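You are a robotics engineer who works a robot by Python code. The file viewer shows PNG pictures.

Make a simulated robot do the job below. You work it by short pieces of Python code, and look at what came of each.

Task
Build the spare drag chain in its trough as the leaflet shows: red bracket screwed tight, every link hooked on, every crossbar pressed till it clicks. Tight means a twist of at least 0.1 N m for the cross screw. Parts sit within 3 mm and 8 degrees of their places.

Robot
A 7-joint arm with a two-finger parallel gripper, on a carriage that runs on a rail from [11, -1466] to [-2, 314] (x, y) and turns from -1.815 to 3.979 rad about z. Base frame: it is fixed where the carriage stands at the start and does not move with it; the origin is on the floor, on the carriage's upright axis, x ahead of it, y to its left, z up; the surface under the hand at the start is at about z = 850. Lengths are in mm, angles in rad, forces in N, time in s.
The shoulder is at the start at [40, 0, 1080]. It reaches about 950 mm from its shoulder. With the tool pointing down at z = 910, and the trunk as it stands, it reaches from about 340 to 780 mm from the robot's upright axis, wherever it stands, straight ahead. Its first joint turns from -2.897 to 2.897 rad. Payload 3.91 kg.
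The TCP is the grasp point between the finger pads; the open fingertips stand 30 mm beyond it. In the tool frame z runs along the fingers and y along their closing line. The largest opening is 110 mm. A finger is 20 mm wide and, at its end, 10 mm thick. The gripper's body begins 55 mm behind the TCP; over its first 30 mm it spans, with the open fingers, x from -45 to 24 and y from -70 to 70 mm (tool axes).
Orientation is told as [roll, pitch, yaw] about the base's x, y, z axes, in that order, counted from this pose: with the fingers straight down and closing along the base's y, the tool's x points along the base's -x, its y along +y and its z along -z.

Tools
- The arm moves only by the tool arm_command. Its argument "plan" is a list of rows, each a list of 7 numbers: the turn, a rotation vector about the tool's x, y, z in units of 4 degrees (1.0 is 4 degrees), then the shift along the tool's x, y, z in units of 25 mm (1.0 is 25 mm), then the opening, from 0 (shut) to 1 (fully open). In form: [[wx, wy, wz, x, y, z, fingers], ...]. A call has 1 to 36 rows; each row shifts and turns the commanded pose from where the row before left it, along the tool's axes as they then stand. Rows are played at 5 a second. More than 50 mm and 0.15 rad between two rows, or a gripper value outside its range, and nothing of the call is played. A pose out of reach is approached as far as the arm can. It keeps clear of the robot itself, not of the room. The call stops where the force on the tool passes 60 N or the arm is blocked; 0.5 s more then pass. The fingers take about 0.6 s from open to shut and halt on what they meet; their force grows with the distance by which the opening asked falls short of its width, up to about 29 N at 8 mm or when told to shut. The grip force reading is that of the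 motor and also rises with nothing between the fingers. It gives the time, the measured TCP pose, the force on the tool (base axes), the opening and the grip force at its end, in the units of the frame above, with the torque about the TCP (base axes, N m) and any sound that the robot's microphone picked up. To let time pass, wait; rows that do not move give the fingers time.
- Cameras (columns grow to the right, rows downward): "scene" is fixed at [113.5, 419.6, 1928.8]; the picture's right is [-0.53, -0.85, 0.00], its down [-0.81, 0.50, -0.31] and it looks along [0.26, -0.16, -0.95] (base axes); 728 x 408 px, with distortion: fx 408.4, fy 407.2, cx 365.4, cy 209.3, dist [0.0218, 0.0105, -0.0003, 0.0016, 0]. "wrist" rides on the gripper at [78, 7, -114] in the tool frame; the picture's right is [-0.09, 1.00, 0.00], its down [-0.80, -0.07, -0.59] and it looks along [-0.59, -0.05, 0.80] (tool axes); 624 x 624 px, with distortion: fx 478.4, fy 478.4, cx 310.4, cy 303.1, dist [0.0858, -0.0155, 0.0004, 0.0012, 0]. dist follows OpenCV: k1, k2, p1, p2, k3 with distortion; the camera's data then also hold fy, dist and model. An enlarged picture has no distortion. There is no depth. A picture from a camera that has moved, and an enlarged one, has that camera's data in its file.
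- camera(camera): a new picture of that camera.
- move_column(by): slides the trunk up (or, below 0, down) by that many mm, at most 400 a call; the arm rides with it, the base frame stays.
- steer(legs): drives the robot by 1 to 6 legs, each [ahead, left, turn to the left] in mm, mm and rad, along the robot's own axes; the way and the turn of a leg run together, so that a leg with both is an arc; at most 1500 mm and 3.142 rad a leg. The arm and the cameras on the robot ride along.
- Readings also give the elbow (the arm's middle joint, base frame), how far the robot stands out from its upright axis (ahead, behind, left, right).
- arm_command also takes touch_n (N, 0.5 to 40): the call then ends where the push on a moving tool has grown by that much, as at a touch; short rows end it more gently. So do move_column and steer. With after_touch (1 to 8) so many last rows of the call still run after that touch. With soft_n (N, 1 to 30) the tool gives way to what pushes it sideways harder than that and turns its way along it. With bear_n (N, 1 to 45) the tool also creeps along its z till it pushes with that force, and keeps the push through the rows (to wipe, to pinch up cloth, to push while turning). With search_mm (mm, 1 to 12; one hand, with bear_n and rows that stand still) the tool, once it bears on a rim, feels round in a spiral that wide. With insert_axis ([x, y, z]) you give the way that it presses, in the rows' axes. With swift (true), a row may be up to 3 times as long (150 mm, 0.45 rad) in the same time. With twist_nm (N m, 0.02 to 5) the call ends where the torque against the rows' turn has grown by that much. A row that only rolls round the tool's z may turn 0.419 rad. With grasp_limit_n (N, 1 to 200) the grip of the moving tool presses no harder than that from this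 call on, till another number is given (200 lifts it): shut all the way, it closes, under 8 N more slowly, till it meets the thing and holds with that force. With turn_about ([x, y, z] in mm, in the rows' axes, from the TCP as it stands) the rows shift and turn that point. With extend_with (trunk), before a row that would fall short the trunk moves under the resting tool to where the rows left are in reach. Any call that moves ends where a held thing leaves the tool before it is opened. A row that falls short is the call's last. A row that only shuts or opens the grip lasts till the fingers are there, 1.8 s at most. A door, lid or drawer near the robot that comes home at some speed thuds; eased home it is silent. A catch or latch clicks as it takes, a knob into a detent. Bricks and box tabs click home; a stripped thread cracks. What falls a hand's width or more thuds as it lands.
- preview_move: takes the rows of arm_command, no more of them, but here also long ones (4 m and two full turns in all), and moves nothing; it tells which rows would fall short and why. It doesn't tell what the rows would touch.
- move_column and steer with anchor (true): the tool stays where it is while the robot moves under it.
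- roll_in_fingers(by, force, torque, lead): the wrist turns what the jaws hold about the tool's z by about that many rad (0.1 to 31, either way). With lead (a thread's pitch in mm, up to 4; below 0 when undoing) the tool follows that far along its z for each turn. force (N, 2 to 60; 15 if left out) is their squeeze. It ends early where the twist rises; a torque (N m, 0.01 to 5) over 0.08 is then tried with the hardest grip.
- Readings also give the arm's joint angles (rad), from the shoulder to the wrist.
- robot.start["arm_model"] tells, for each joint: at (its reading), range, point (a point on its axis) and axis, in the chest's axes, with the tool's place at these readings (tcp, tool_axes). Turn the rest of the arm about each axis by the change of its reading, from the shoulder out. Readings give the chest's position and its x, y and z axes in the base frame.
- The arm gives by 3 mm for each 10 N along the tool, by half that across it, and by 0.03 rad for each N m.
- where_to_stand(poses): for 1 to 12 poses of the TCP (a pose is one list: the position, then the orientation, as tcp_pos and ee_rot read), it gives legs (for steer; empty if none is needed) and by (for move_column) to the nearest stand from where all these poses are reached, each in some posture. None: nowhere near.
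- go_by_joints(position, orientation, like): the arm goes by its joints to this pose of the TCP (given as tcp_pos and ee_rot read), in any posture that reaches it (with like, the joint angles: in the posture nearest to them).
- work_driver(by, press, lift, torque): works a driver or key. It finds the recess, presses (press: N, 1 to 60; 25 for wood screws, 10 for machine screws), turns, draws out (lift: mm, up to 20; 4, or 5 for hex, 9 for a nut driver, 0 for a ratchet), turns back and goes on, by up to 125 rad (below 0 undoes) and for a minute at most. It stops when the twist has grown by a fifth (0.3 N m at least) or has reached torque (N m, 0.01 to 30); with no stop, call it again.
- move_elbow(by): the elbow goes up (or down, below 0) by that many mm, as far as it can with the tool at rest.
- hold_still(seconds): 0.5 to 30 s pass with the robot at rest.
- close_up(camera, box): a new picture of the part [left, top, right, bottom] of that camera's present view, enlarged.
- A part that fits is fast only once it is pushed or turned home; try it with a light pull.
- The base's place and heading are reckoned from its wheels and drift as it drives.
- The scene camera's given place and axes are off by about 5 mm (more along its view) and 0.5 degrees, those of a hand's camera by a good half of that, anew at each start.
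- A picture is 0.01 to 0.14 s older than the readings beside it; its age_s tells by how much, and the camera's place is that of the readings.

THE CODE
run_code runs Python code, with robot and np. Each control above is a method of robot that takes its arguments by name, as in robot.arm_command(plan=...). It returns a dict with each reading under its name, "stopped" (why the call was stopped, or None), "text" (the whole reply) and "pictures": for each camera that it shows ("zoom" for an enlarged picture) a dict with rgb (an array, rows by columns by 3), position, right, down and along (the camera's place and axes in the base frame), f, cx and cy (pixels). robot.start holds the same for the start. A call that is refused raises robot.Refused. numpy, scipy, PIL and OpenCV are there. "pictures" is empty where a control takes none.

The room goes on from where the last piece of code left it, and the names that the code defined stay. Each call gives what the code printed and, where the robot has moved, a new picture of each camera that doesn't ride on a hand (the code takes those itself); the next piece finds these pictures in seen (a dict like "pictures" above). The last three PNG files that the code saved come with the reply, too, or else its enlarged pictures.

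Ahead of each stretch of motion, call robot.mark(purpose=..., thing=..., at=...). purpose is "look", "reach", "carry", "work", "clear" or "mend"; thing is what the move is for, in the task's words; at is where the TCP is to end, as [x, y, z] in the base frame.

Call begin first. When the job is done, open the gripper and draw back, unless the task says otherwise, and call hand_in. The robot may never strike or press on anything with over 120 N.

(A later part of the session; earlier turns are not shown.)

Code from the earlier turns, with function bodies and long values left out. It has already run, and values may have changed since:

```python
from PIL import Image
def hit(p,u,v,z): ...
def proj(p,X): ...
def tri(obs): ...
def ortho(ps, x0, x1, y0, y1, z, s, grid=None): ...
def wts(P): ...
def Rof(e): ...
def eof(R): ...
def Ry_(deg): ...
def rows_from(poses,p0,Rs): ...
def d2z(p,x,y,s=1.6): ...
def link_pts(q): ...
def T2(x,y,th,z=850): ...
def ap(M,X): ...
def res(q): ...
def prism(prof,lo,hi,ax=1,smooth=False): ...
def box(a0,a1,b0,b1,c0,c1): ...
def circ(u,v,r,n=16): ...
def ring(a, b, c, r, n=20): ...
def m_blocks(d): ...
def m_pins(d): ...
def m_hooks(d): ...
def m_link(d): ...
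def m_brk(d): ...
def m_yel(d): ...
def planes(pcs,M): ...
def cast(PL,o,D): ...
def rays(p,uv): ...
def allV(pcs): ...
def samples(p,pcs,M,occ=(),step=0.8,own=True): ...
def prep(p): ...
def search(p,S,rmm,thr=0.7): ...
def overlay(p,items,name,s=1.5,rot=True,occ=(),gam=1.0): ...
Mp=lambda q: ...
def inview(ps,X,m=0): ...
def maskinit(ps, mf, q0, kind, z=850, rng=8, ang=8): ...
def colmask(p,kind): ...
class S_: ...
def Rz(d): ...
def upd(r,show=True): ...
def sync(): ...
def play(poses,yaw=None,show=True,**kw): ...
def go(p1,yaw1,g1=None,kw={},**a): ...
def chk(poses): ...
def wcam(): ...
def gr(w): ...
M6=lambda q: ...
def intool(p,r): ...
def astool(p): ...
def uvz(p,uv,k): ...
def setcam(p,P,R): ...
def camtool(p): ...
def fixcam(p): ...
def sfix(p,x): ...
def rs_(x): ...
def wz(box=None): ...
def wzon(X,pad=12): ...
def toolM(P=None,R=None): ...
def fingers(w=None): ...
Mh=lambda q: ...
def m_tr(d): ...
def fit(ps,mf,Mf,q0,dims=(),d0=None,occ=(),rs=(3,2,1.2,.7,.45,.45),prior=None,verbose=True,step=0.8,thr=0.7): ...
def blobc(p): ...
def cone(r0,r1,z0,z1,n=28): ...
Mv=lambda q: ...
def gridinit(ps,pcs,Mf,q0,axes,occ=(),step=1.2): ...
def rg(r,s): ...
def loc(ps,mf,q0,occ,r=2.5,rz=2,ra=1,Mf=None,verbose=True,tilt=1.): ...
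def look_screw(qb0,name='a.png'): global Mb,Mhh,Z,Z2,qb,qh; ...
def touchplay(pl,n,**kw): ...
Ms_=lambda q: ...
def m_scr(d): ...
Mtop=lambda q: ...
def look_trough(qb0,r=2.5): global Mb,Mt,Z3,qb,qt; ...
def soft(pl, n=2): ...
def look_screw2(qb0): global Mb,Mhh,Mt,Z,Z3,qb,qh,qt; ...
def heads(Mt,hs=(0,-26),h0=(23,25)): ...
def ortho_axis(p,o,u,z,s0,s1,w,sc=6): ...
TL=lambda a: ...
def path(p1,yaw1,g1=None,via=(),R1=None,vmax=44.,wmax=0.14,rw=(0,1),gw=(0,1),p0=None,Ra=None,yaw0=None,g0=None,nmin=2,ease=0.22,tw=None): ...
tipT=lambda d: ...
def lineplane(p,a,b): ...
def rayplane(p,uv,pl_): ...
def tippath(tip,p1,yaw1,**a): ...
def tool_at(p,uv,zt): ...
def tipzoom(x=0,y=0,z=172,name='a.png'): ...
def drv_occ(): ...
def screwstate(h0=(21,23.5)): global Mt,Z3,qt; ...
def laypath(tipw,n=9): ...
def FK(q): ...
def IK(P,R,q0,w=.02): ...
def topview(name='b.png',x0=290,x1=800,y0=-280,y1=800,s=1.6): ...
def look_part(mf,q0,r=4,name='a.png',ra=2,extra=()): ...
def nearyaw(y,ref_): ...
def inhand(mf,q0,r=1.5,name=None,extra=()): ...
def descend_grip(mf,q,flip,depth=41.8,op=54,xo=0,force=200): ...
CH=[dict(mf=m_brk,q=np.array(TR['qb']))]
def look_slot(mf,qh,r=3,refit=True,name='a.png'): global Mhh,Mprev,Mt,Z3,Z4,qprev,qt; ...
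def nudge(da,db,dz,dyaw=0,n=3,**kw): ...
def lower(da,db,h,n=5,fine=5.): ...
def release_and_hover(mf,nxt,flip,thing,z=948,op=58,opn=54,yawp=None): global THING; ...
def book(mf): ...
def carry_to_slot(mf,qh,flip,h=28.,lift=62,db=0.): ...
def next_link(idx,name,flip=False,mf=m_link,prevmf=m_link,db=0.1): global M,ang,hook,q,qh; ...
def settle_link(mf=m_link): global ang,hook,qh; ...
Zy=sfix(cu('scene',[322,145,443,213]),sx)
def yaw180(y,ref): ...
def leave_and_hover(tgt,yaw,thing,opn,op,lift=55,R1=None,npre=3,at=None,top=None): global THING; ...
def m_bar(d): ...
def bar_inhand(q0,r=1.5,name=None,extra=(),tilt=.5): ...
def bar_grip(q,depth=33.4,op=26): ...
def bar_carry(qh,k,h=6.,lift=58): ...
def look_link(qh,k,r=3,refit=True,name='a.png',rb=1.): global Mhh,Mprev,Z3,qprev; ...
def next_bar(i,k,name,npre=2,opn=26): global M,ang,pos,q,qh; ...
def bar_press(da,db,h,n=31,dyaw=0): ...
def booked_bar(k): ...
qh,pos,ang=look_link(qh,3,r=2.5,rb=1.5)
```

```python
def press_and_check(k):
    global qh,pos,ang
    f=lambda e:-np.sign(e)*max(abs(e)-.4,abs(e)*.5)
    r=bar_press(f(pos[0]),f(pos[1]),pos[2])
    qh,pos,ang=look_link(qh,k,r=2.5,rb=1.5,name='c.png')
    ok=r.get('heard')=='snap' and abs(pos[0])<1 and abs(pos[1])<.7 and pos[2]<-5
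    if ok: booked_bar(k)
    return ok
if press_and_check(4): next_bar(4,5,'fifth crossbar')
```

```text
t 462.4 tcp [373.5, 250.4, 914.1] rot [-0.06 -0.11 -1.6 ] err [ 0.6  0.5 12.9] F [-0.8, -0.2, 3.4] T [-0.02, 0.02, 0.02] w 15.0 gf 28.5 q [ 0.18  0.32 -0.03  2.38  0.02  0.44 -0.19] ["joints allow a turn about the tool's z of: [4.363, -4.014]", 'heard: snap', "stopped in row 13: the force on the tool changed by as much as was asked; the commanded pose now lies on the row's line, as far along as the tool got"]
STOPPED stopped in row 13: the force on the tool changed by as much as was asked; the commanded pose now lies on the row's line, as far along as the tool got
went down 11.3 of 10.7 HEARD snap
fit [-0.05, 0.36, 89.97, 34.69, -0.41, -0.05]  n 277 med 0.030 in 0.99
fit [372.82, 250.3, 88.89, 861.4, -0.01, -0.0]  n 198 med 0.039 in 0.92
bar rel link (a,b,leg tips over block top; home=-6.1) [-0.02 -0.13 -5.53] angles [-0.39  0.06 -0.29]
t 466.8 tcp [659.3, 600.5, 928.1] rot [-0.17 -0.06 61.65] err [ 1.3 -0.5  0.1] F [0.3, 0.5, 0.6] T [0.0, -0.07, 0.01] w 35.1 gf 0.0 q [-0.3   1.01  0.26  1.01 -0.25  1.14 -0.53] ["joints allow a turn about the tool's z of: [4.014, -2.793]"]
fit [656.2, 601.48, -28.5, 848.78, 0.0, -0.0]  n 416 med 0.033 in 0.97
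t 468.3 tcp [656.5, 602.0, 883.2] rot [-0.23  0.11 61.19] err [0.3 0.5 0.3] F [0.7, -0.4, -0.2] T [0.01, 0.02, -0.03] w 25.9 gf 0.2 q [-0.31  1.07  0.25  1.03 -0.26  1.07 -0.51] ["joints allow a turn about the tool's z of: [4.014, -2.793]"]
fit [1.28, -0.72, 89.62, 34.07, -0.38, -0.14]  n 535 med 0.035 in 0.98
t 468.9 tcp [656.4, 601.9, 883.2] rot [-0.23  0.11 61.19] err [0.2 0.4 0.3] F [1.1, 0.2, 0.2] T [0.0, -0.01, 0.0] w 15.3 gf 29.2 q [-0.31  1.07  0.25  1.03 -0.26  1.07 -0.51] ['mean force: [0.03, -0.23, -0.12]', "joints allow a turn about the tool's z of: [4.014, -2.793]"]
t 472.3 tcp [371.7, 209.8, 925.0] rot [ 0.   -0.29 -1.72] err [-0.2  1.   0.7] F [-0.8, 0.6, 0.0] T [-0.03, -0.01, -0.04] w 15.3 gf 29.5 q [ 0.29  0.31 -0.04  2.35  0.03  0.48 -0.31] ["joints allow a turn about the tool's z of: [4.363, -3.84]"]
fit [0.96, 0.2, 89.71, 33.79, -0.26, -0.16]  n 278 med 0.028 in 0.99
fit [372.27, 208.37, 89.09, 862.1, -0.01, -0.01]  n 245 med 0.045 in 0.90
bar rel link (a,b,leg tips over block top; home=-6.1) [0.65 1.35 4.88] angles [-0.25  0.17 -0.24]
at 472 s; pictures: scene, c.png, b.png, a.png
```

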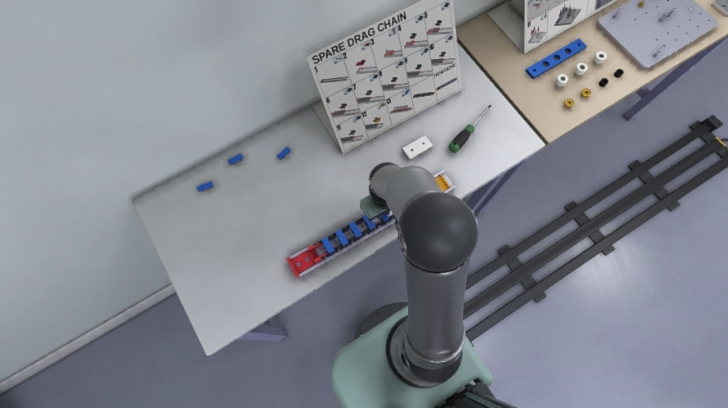

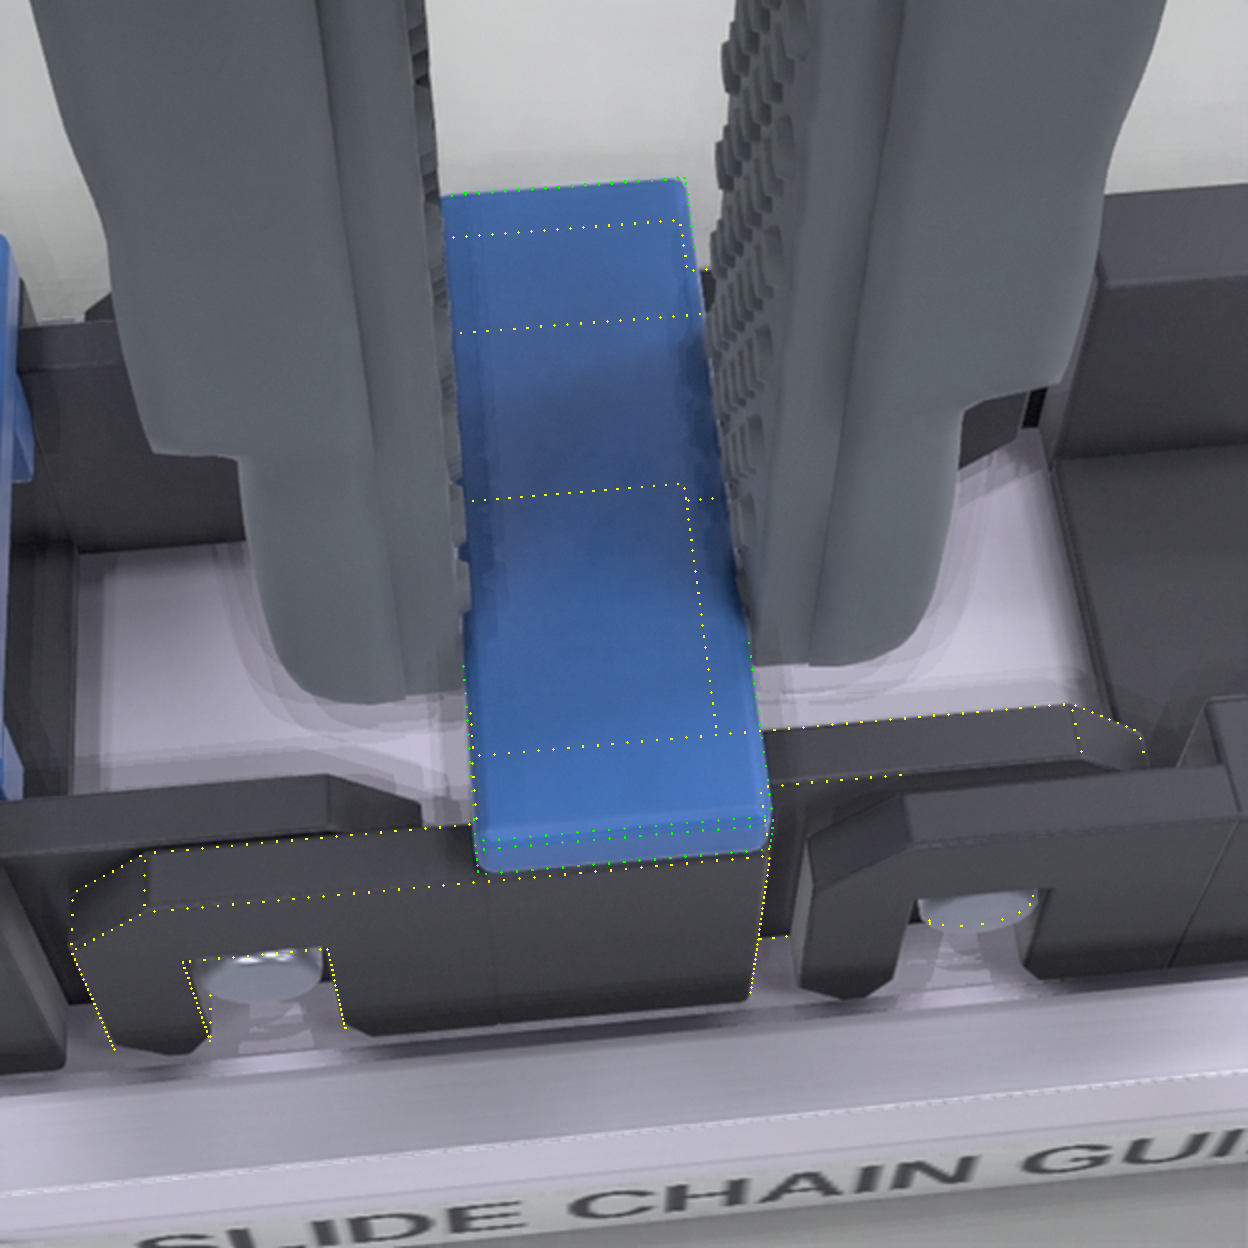

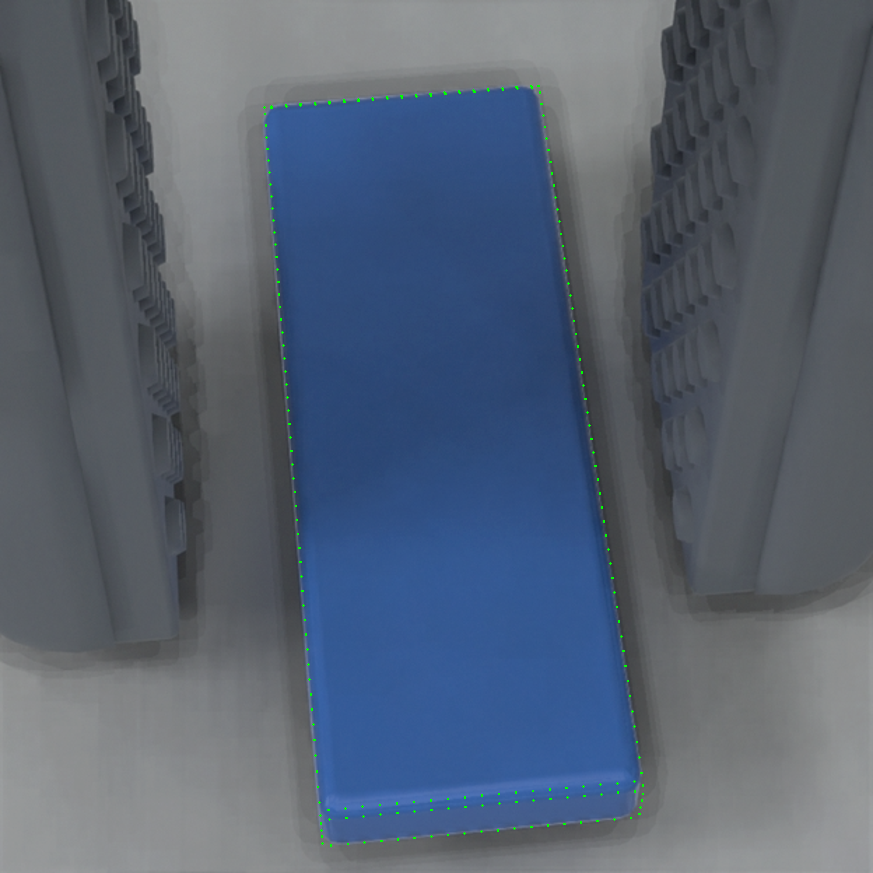

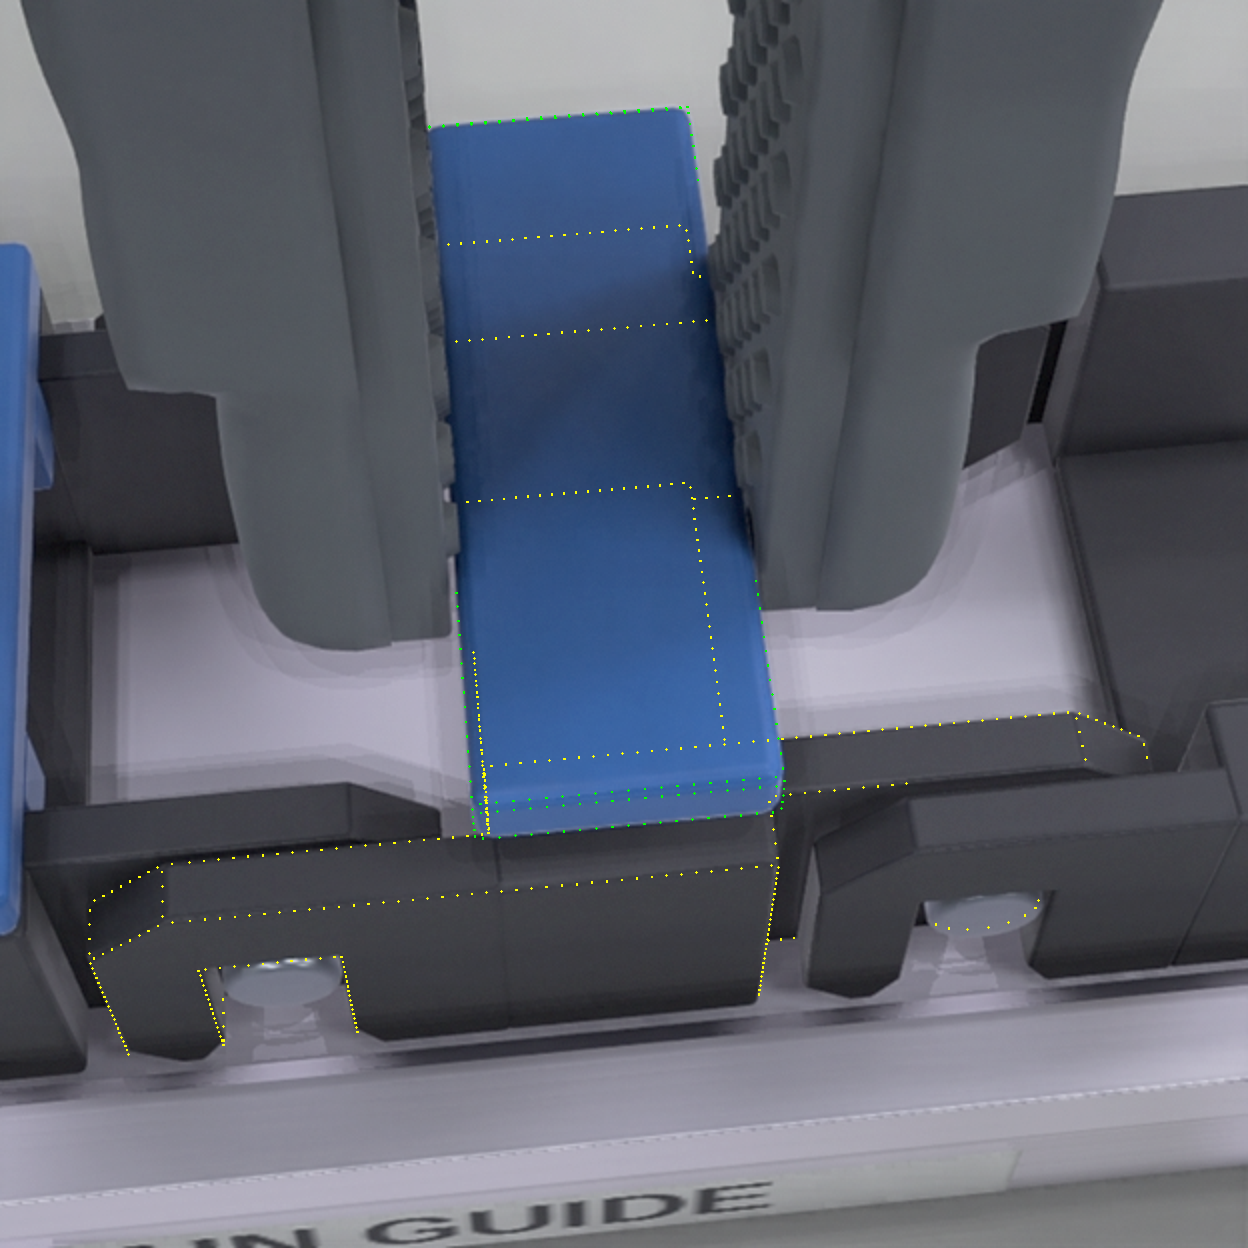

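```python
if press_and_check(5): next_bar(7,6,'sixth crossbar')
```

```text
t 475.8 tcp [372.9, 209.5, 913.0] rot [ 0.   -0.29 -1.6 ] err [ 0.1  1.  12.9] F [0.0, 0.3, 0.1] T [-0.01, -0.02, 0.02] w 15.3 gf 28.9 q [ 0.29  0.34 -0.04  2.36  0.03  0.44 -0.31] ["joints allow a turn about the tool's z of: [4.363, -3.84]", 'heard: snap', "stopped in row 14: the force on the tool changed by as much as was asked; the commanded pose now lies on the row's line, as far along as the tool got"]
STOPPED stopped in row 14: the force on the tool changed by as much as was asked; the commanded pose now lies on the row's line, as far along as the tool got
went down 11.3 of 10.3 HEARD snap
fit [0.89, 0.18, 89.79, 33.69, 0.34, -0.13]  n 280 med 0.031 in 0.99
fit [371.45, 208.74, 88.82, 862.36, 0.02, 0.0]  n 232 med 0.049 in 0.85
bar rel link (a,b,leg tips over block top; home=-6.1) [-0.05 -0.48 -6.59] angles [ 0.32  0.13 -0.04]
t 480.1 tcp [689.2, 348.1, 928.6] rot [  0.    -0.11 -74.26] err [1.3 2.4 0.6] F [-0.3, 0.3, 0.7] T [0.0, -0.01, -0.01] w 34.3 gf 0.1 q [-0.19  0.92 -0.28  1.2   0.25  1.05  1.2 ] ["joints allow a turn about the tool's z of: [2.094, -4.712]"]
fit [686.51, 344.13, 15.62, 849.8, 0.02, 0.01]  n 527 med 0.036 in 0.98
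t 481.6 tcp [687.0, 344.6, 881.5] rot [  0.    -0.11 -74.26] err [ 0.5  0.5 -1.7] F [0.4, 0.0, 0.0] T [0.04, 0.02, 0.01] w 26.0 gf 0.0 q [-0.18  0.99 -0.26  1.22  0.26  0.97  1.19] ["joints allow a turn about the tool's z of: [2.094, -4.887]"]
fit [0.42, 0.22, 89.96, 31.4, 0.07, -0.17]  n 420 med 0.032 in 0.99
t 482.2 tcp [686.9, 344.6, 881.5] rot [  0.11  -0.11 -74.26] err [ 0.4  0.5 -1.7] F [-0.1, 0.5, -0.3] T [0.01, 0.0, -0.02] w 14.9 gf 28.7 q [-0.18  0.99 -0.26  1.22  0.26  0.97  1.19] ['mean force: [0.0, -0.01, -0.2]', "joints allow a turn about the tool's z of: [2.094, -4.887]"]
t 485.7 tcp [373.2, 168.3, 920.2] rot [ 0.    0.23 -1.66] err [ 2.4  1.4 -1.4] F [-0.2, 0.7, -0.9] T [0.0, 0.03, -0.02] w 15.0 gf 29.0 q [ 0.4   0.35 -0.03  2.31  0.01  0.49 -0.4 ] ["joints allow a turn about the tool's z of: [4.538, -3.665]"]
fit [0.21, 0.4, 89.92, 31.62, -0.22, -0.14]  n 278 med 0.026 in 0.98
fit [369.88, 165.98, 89.09, 862.49, -0.01, -0.01]  n 240 med 0.061 in 0.89
bar rel link (a,b,leg tips over block top; home=-6.1) [ 1.35 -0.66  3.98] angles [-0.2   0.15 -0.46]
at 486 s; pictures: scene, c.png, b.png, a.png
```

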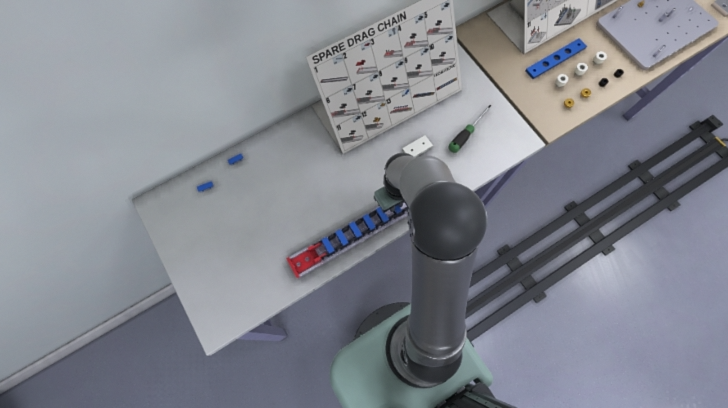

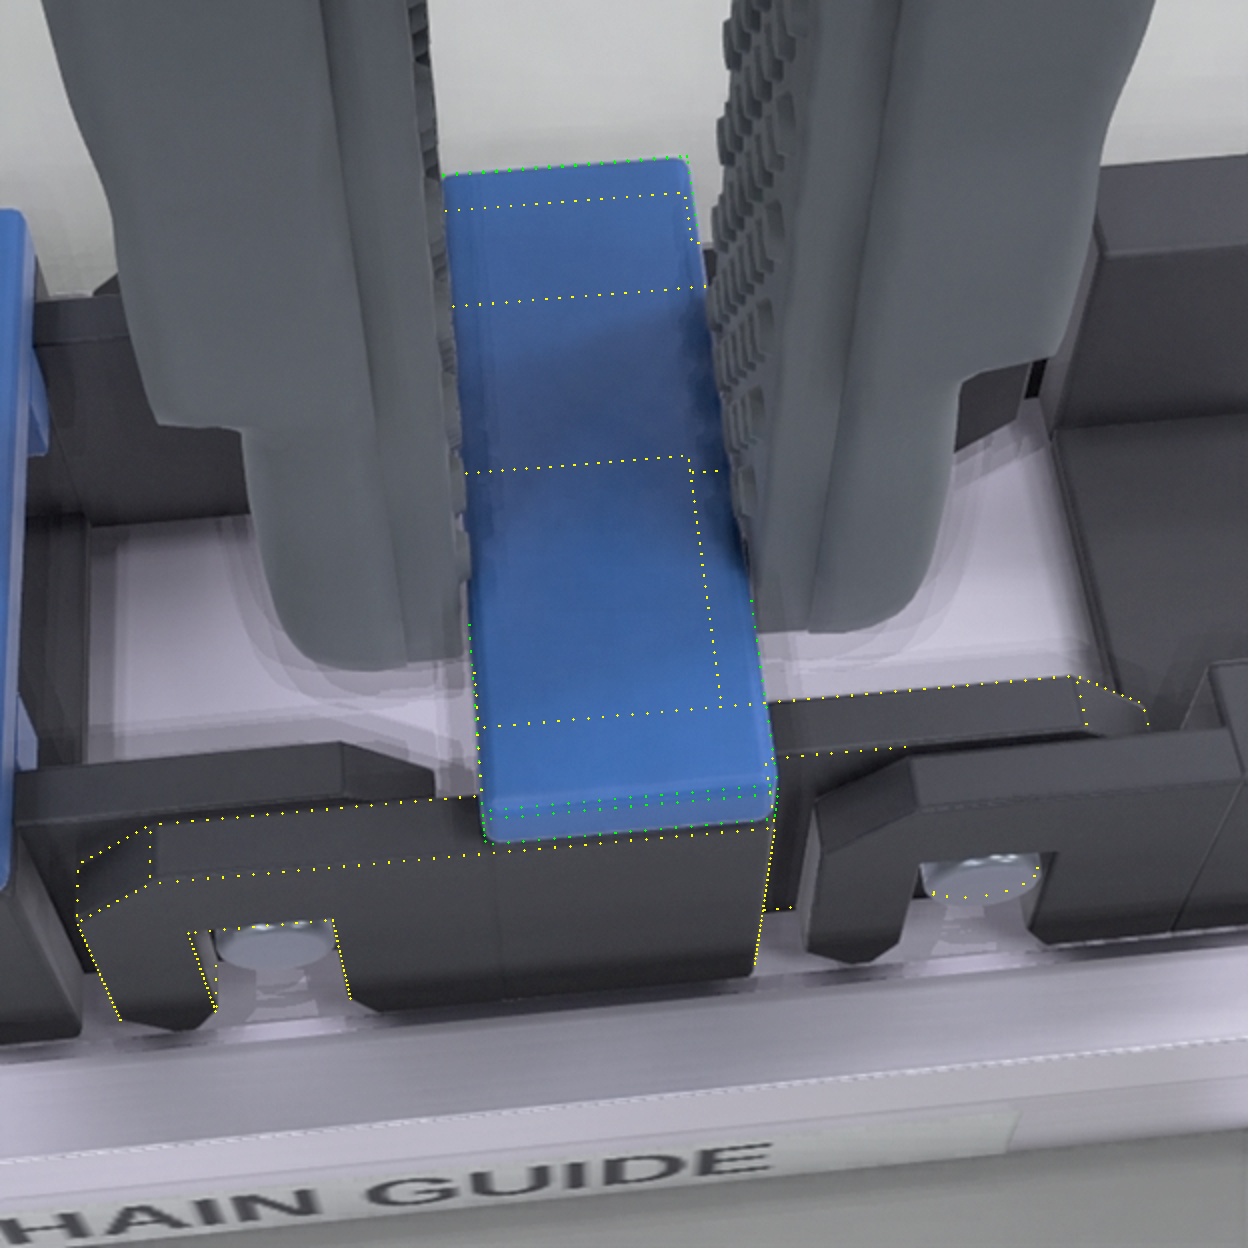

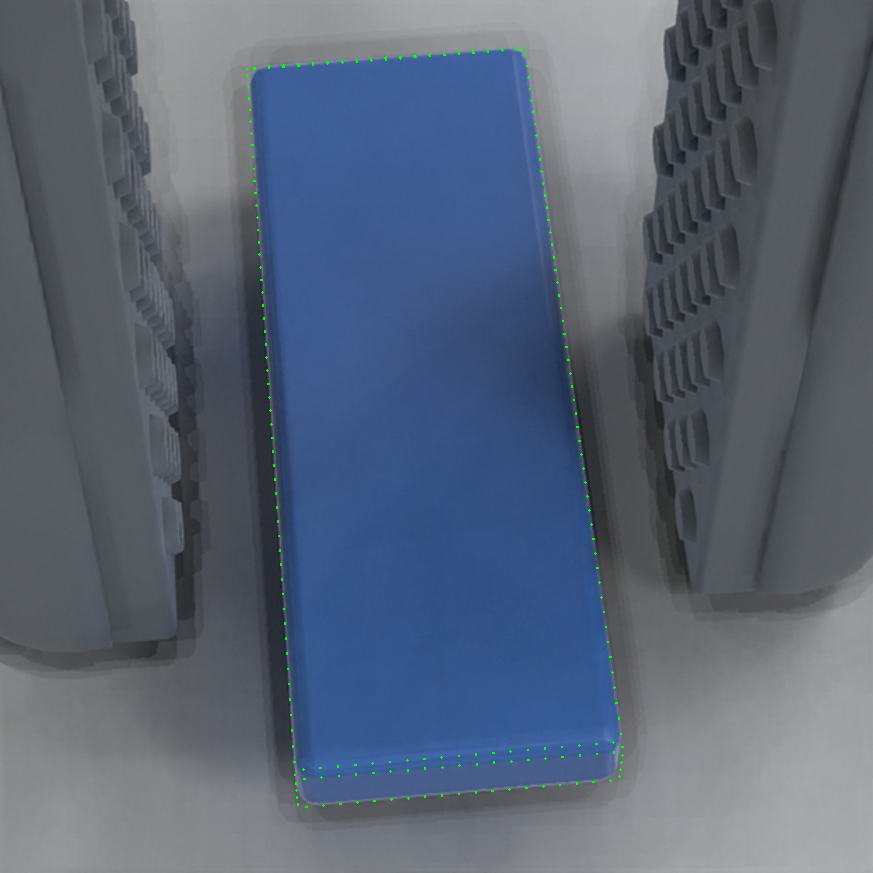

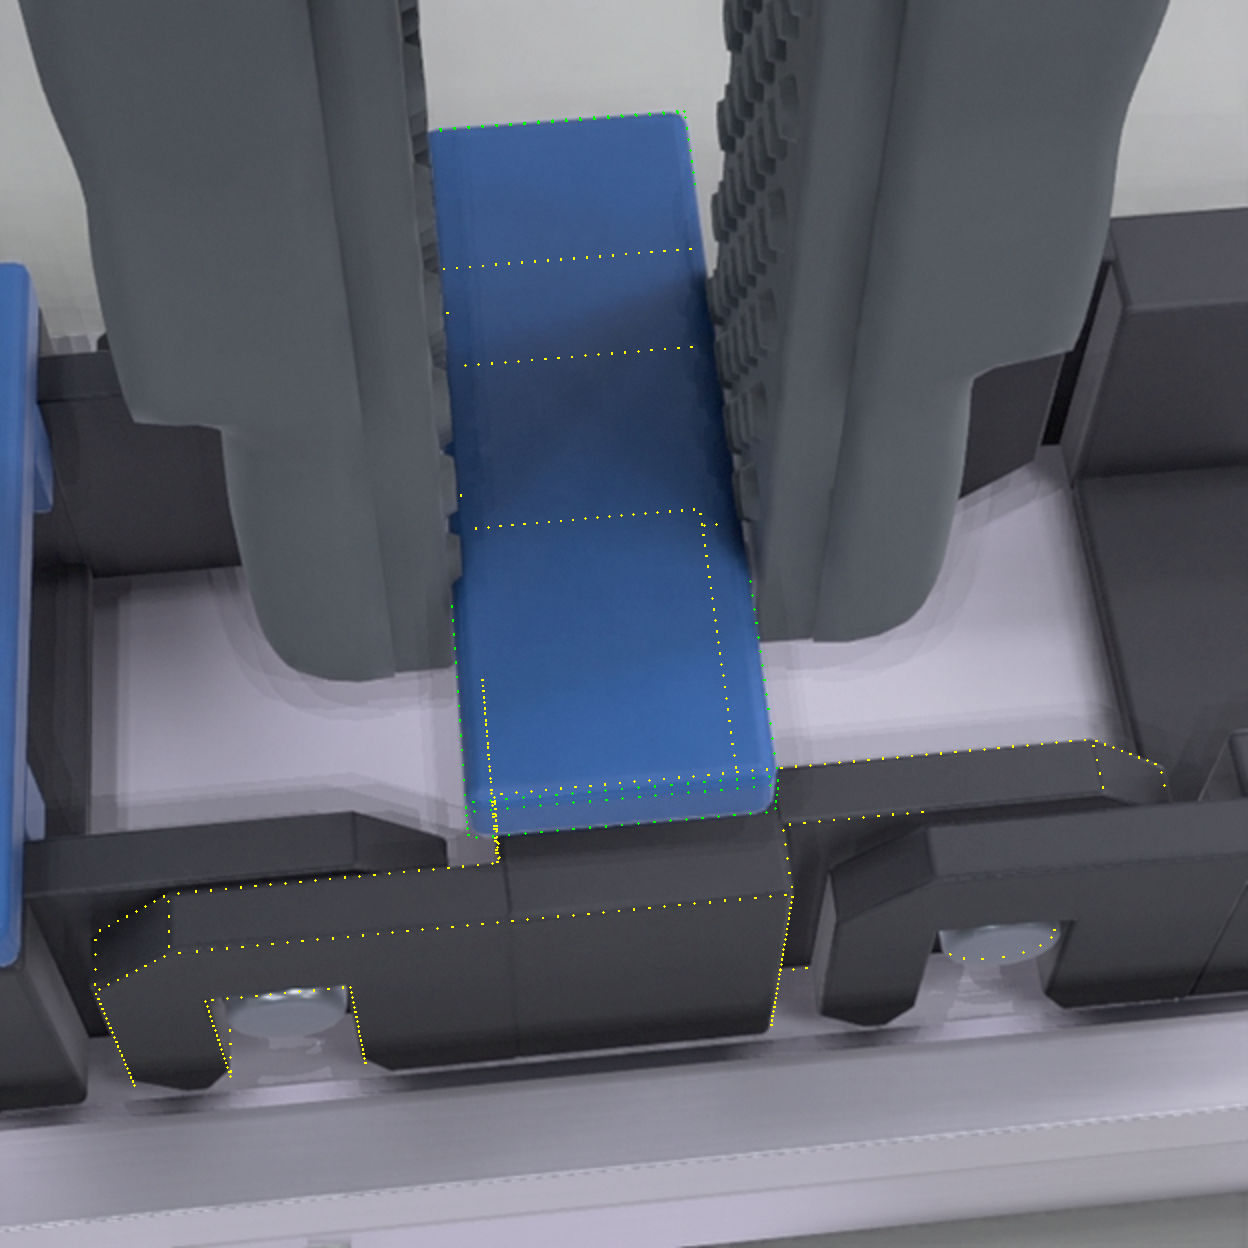

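```python
print(press_and_check(6))
```

```text
t 488.9 tcp [370.6, 167.2, 911.8] rot [ 0.    0.11 -1.66] err [ 0.2  1.2 13.3] F [0.5, 0.4, 1.1] T [0.0, -0.01, -0.02] w 15.0 gf 29.1 q [ 0.4   0.37 -0.03  2.31  0.02  0.47 -0.41] ["joints allow a turn about the tool's z of: [4.538, -3.665]", 'heard: snap', "stopped in row 14: the force on the tool changed by as much as was asked; the commanded pose now lies on the row's line, as far along as the tool got"]
STOPPED stopped in row 14: the force on the tool changed by as much as was asked; the commanded pose now lies on the row's line, as far along as the tool got
went down 9.8 of 9.4 HEARD snap
fit [0.18, 0.4, 89.9, 31.65, -0.22, -0.09]  n 275 med 0.030 in 0.99
fit [370.2, 166.4, 88.82, 861.94, -0.01, -0.0]  n 205 med 0.064 in 0.90
bar rel link (a,b,leg tips over block top; home=-6.1) [-0.02 -0.04 -5.33] angles [-0.21  0.1  -0.16]
True
at 489 s; pictures: scene, c.png
```

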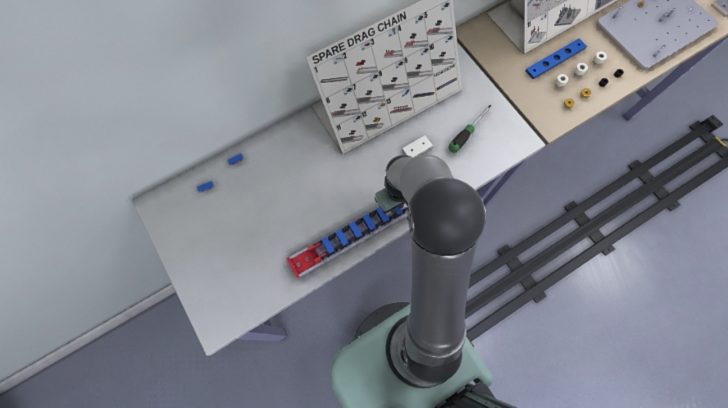

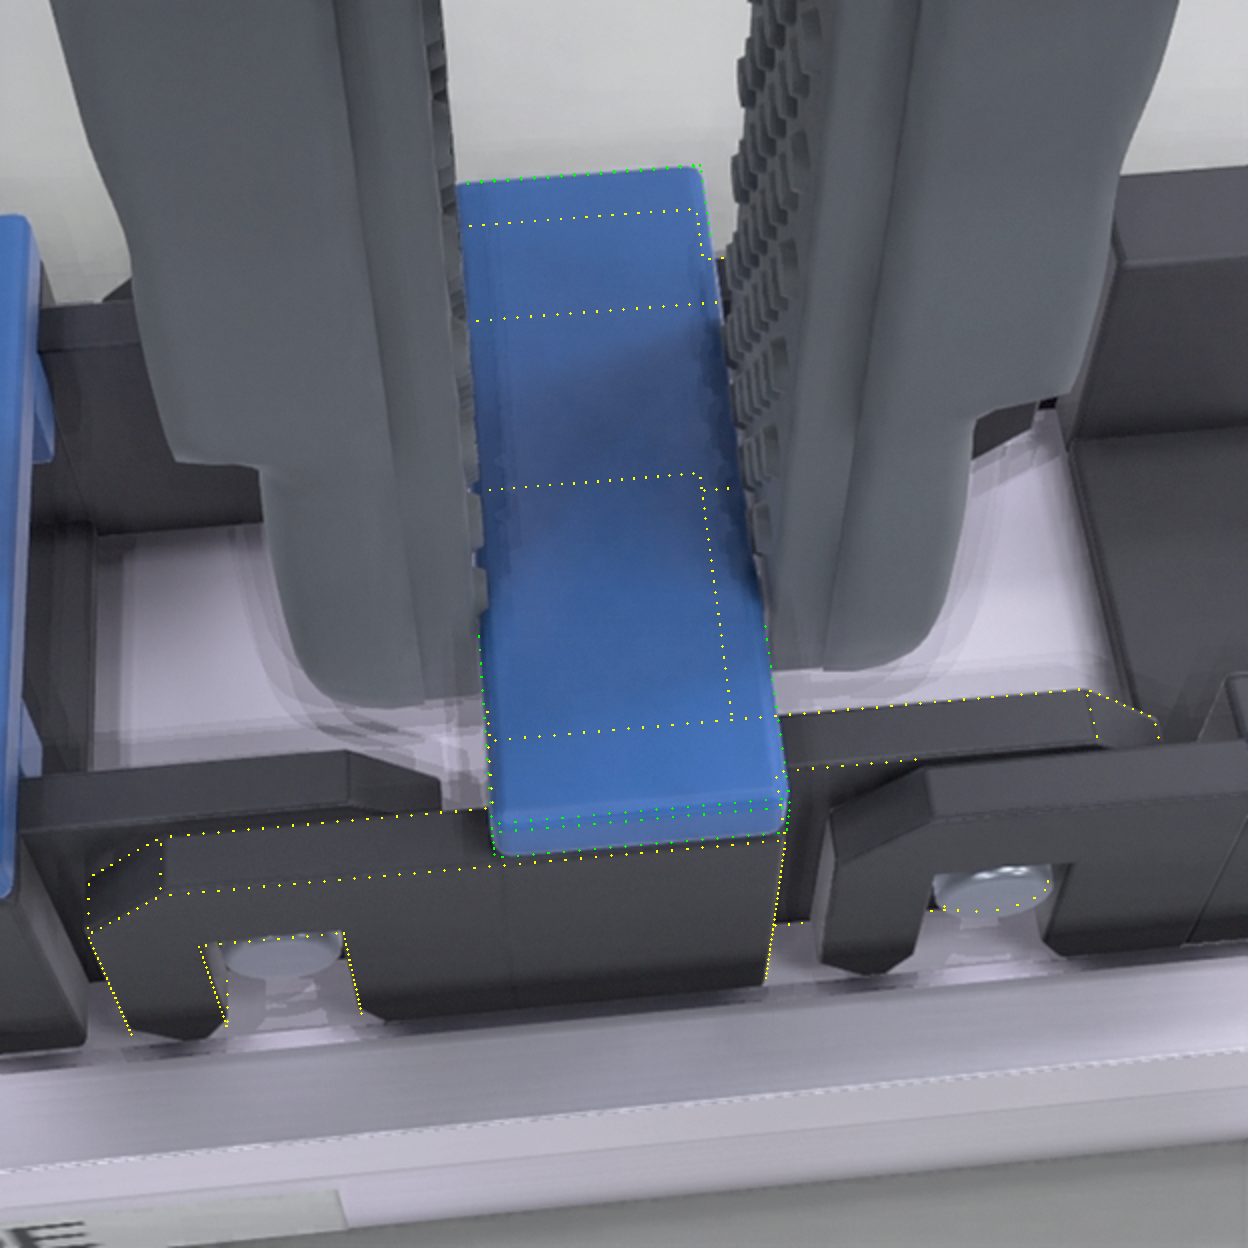

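```python
Image.fromarray(np.asarray(Zy['rgb'])).crop((470,60,728,400)).resize((1032,1360),Image.BICUBIC).save('a.png')
tcp=np.array([368.2,84.9,903.4])
for nm,uv in dict(boxA=(932,397),boxB=(995,500),boxC=(1085,450),boxD=(1000,352),boxlow=(1013,535),boxlow2=(932,440),bodyL=(915,265),bodyR=(1170,640),bodytopL=(940,190),bodytopR=(1190,600),flange=(1035,385)).items():
    print(nm,[(dz,(hit(Zy,uv[0]/1.8,uv[1]/1.8,tcp[2]+dz)-tcp)[:2].round(0).tolist()) for dz in (55,70,85,100,120,140)])
```

```text
boxA [(55, [25.0, 35.0]), (70, [21.0, 39.0]), (85, [17.0, 44.0]), (100, [12.0, 49.0]), (120, [6.0, 55.0]), (140, [1.0, 61.0])]
boxB [(55, [-4.0, 37.0]), (70, [-8.0, 41.0]), (85, [-12.0, 46.0]), (100, [-16.0, 51.0]), (120, [-21.0, 57.0]), (140, [-26.0, 63.0])]
boxC [(55, [-5.0, 12.0]), (70, [-9.0, 17.0]), (85, [-13.0, 22.0]), (100, [-17.0, 27.0]), (120, [-22.0, 33.0]), (140, [-27.0, 40.0])]
boxD [(55, [26.0, 15.0]), (70, [22.0, 20.0]), (85, [18.0, 25.0]), (100, [13.0, 29.0]), (120, [7.0, 36.0]), (140, [2.0, 43.0])]
boxlow [(55, [-14.0, 38.0]), (70, [-17.0, 43.0]), (85, [-21.0, 47.0]), (100, [-25.0, 52.0]), (120, [-30.0, 58.0]), (140, [-35.0, 64.0])]
boxlow2 [(55, [16.0, 41.0]), (70, [12.0, 45.0]), (85, [8.0, 50.0]), (100, [4.0, 54.0]), (120, [-2.0, 61.0]), (140, [-8.0, 67.0])]
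bodyL [(55, [56.0, 19.0]), (70, [51.0, 24.0]), (85, [46.0, 29.0]), (100, [41.0, 34.0]), (120, [35.0, 40.0]), (140, [28.0, 47.0])]
bodyR [(55, [-55.0, 22.0]), (70, [-58.0, 27.0]), (85, [-61.0, 31.0]), (100, [-64.0, 36.0]), (120, [-68.0, 43.0]), (140, [-72.0, 49.0])]
bodytopL [(55, [69.0, 3.0]), (70, [64.0, 8.0]), (85, [59.0, 14.0]), (100, [54.0, 19.0]), (120, [47.0, 25.0]), (140, [40.0, 32.0])]
bodytopR [(55, [-49.0, 12.0]), (70, [-52.0, 17.0]), (85, [-55.0, 22.0]), (100, [-59.0, 27.0]), (120, [-63.0, 34.0]), (140, [-67.0, 40.0])]
flange [(55, [15.0, 12.0]), (70, [11.0, 17.0]), (85, [7.0, 22.0]), (100, [2.0, 27.0]), (120, [-3.0, 34.0]), (140, [-9.0, 41.0])]
at 489 s; pictures: a.png
```

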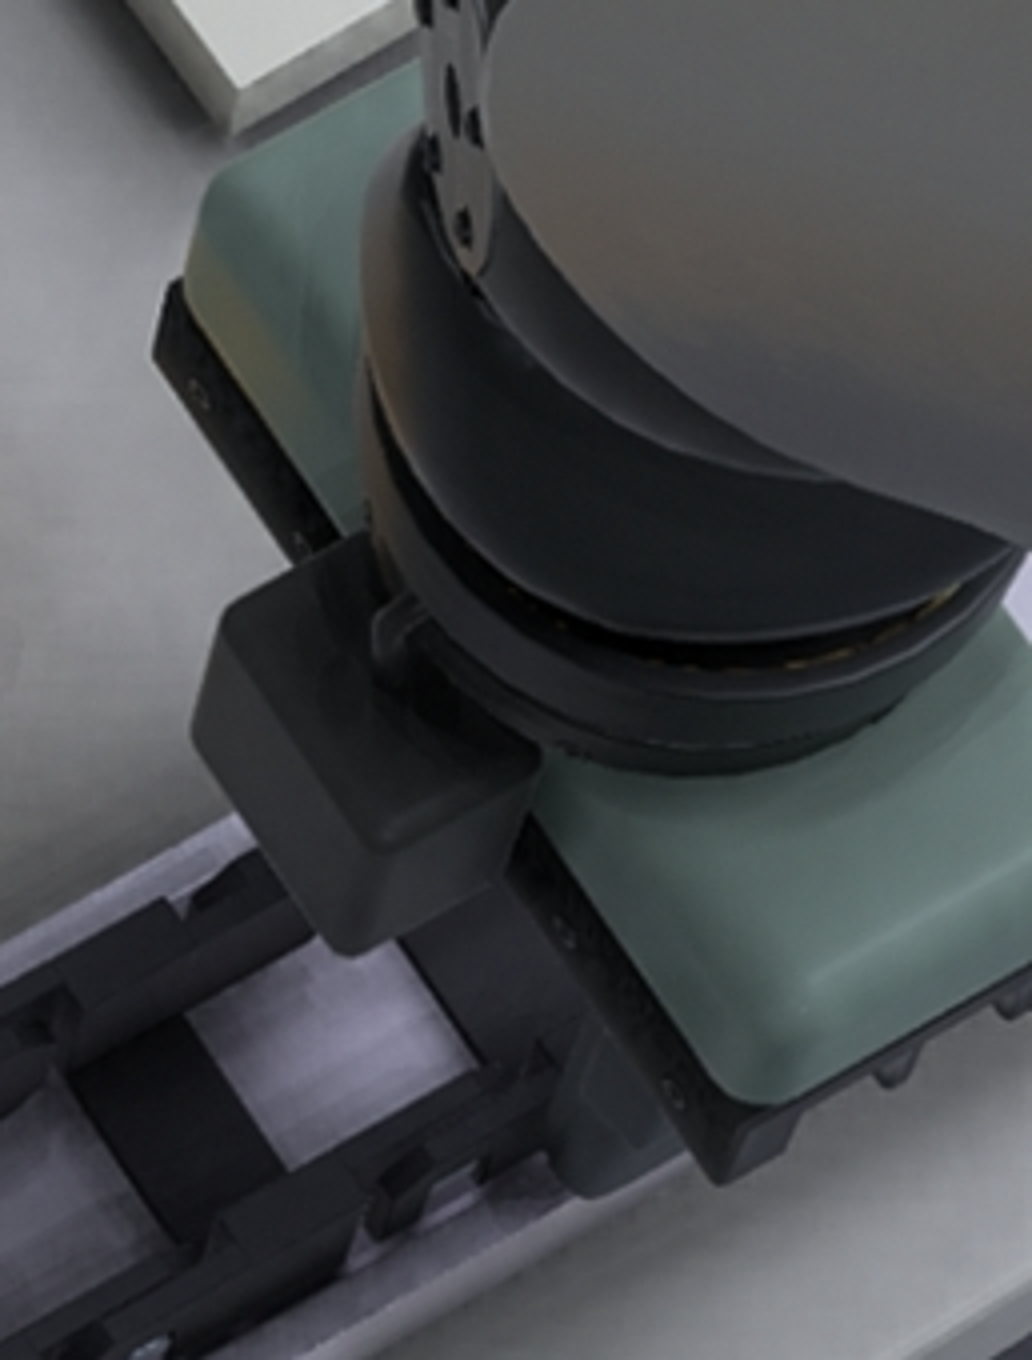

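```python
next_bar(5,7,'seventh crossbar')
```

```text
t 493.7 tcp [713.6, 583.3, 927.9] rot [ 0.11  0.   80.96] err [ 0.5  1.3 -0.1] F [0.8, 0.0, 0.1] T [0.03, 0.0, -0.03] w 34.1 gf 0.1 q [-0.27  1.22  0.33  0.6  -0.32  1.35 -0.94] ["joints allow a turn about the tool's z of: [4.189, -2.094]"]
fit [710.1, 580.35, -9.26, 851.3, -0.02, -0.0]  n 411 med 0.041 in 0.98
t 495.2 tcp [711.1, 581.1, 884.5] rot [ 0.11  0.   80.96] err [1.  0.8 0.1] F [-0.7, 0.1, 0.3] T [0.03, 0.0, 0.02] w 25.9 gf 0.1 q [-0.26  1.24  0.32  0.68 -0.32  1.25 -0.93] ["joints allow a turn about the tool's z of: [4.189, -2.269]"]
fit [-0.56, -0.91, 90.1, 32.92, 0.13, -0.12]  n 419 med 0.038 in 0.98
t 495.7 tcp [711.2, 581.0, 884.5] rot [ 0.11  0.   80.96] err [1.1 0.7 0.1] F [0.0, 0.4, -0.9] T [-0.01, 0.0, -0.01] w 15.1 gf 28.9 q [-0.26  1.24  0.32  0.68 -0.32  1.25 -0.93] ['mean force: [-0.14, 0.01, 0.06]', "joints allow a turn about the tool's z of: [4.189, -2.269]"]
t 499.9 tcp [370.1, 129.7, 923.0] rot [ 0.06  0.   -0.92] err [ 0.2  4.  -0.2] F [0.1, -0.1, 0.3] T [0.02, -0.01, 0.03] w 15.1 gf 28.8 q [ 0.49  0.37 -0.04  2.26  0.02  0.52 -0.52] ["joints allow a turn about the tool's z of: [4.538, -3.491]"]
fit [-0.77, 0.24, 89.89, 32.95, -0.21, -0.13]  n 276 med 0.027 in 0.98
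fit [369.92, 123.91, 88.91, 862.47, -0.01, -0.0]  n 245 med 0.063 in 0.88
bar rel link (a,b,leg tips over block top; home=-6.1) [ 2.07 -0.72  4.2 ] angles [-0.2   0.13  0.09]
at 500 s; pictures: scene, b.png, a.png
```

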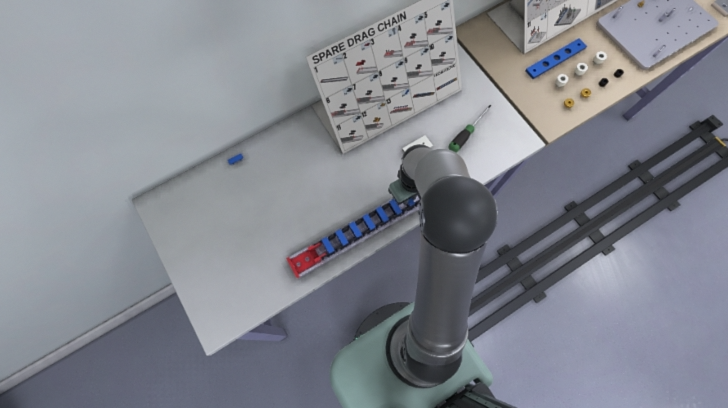

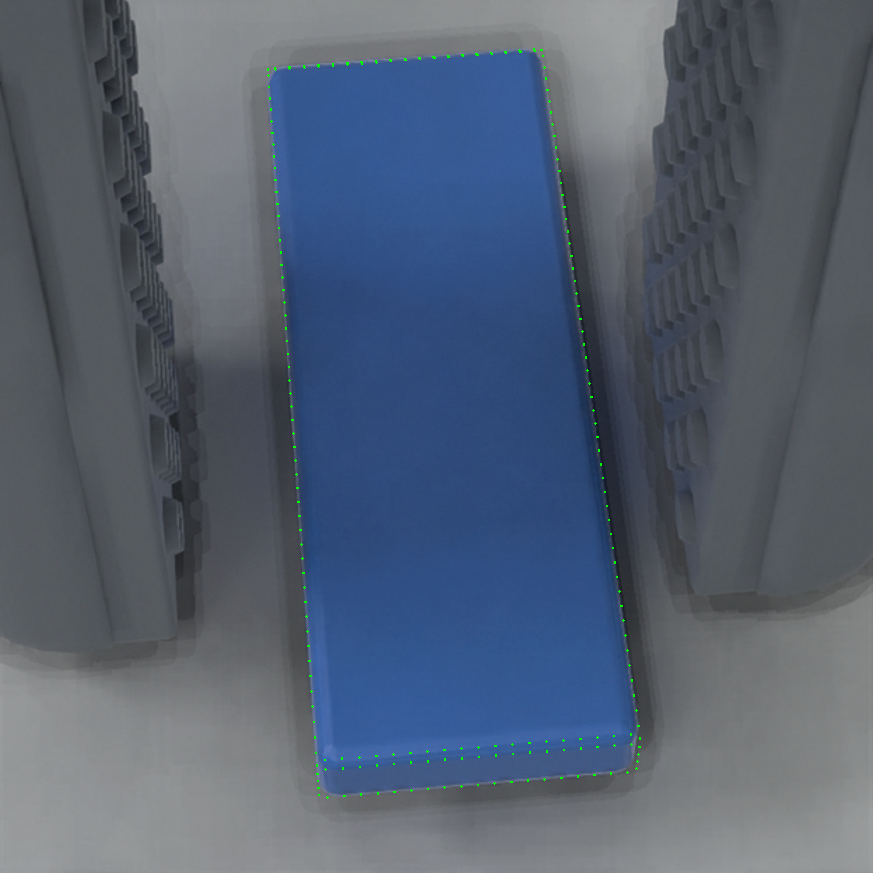

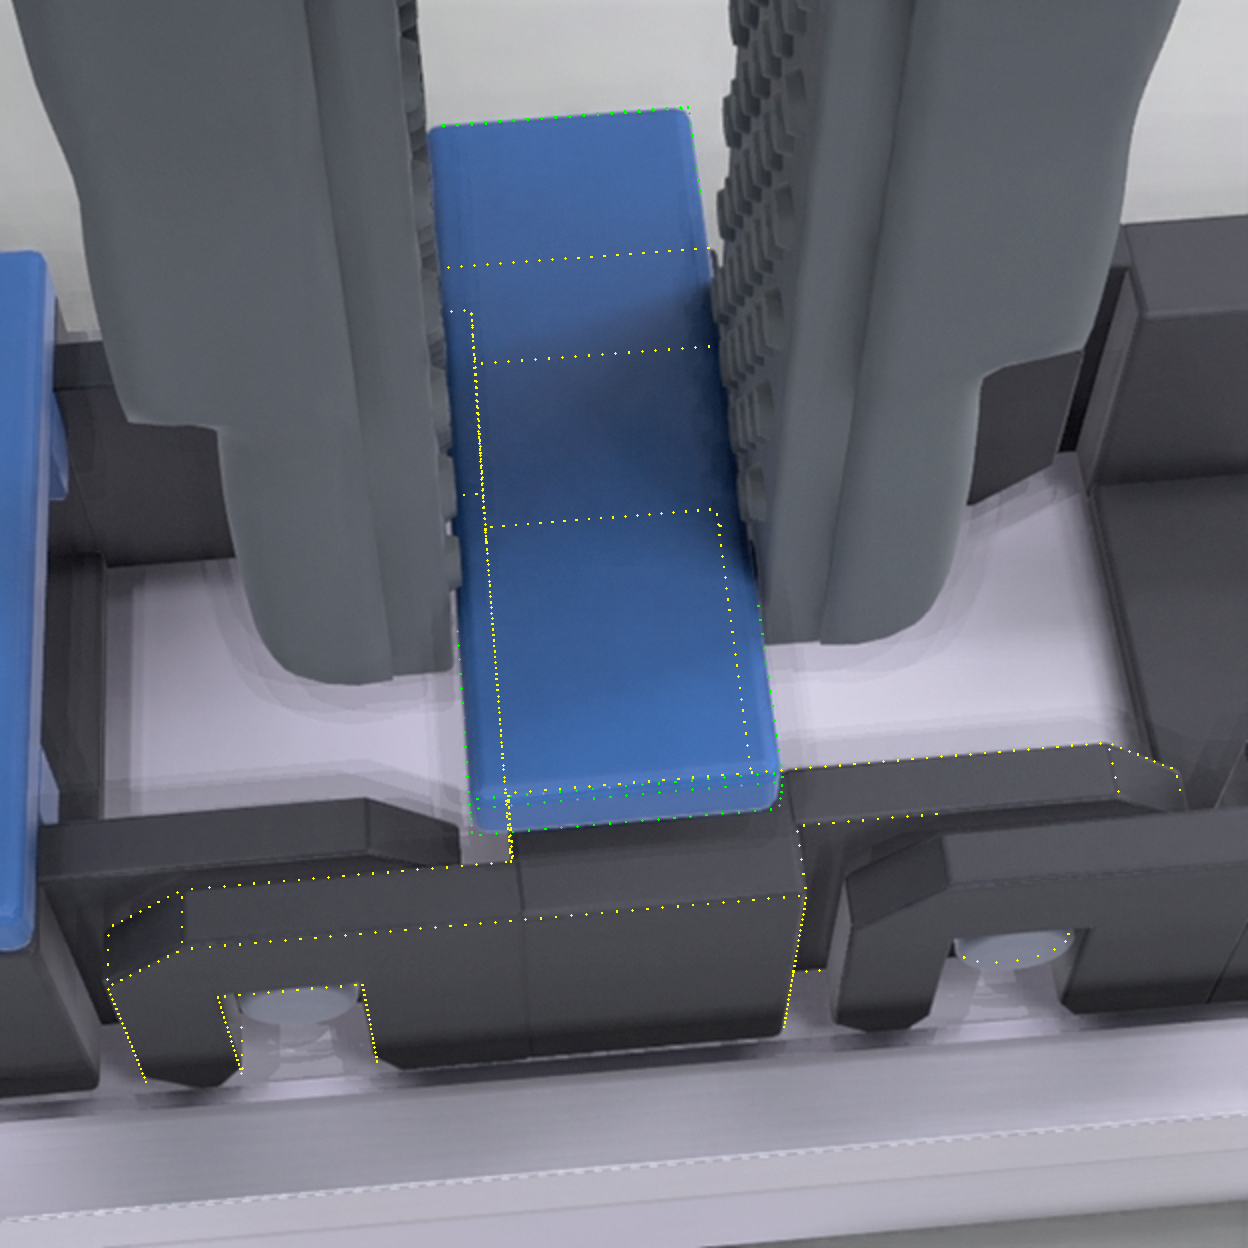

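```python
print(press_and_check(7))
```

```text
t 503.2 tcp [368.9, 126.6, 912.4] rot [-0.06  0.   -0.92] err [-0.6  2.5 12.3] F [-0.6, -0.6, 1.0] T [-0.01, 0.03, 0.04] w 15.1 gf 28.7 q [ 0.5   0.39 -0.04  2.26  0.02  0.49 -0.53] ["joints allow a turn about the tool's z of: [4.538, -3.491]", 'heard: snap', "stopped in row 14: the force on the tool changed by as much as was asked; the commanded pose now lies on the row's line, as far along as the tool got"]
STOPPED stopped in row 14: the force on the tool changed by as much as was asked; the commanded pose now lies on the row's line, as far along as the tool got
went down 10.8 of 9.6 HEARD snap
fit [-0.71, 0.25, 89.86, 32.79, -0.28, -0.12]  n 272 med 0.032 in 0.99
fit [370.25, 124.31, 88.65, 861.34, -0.01, -0.0]  n 200 med 0.045 in 0.94
bar rel link (a,b,leg tips over block top; home=-6.1) [ 0.01  0.02 -5.27] angles [-0.26  0.12  0.39]
True
at 503 s; pictures: scene, c.png
```

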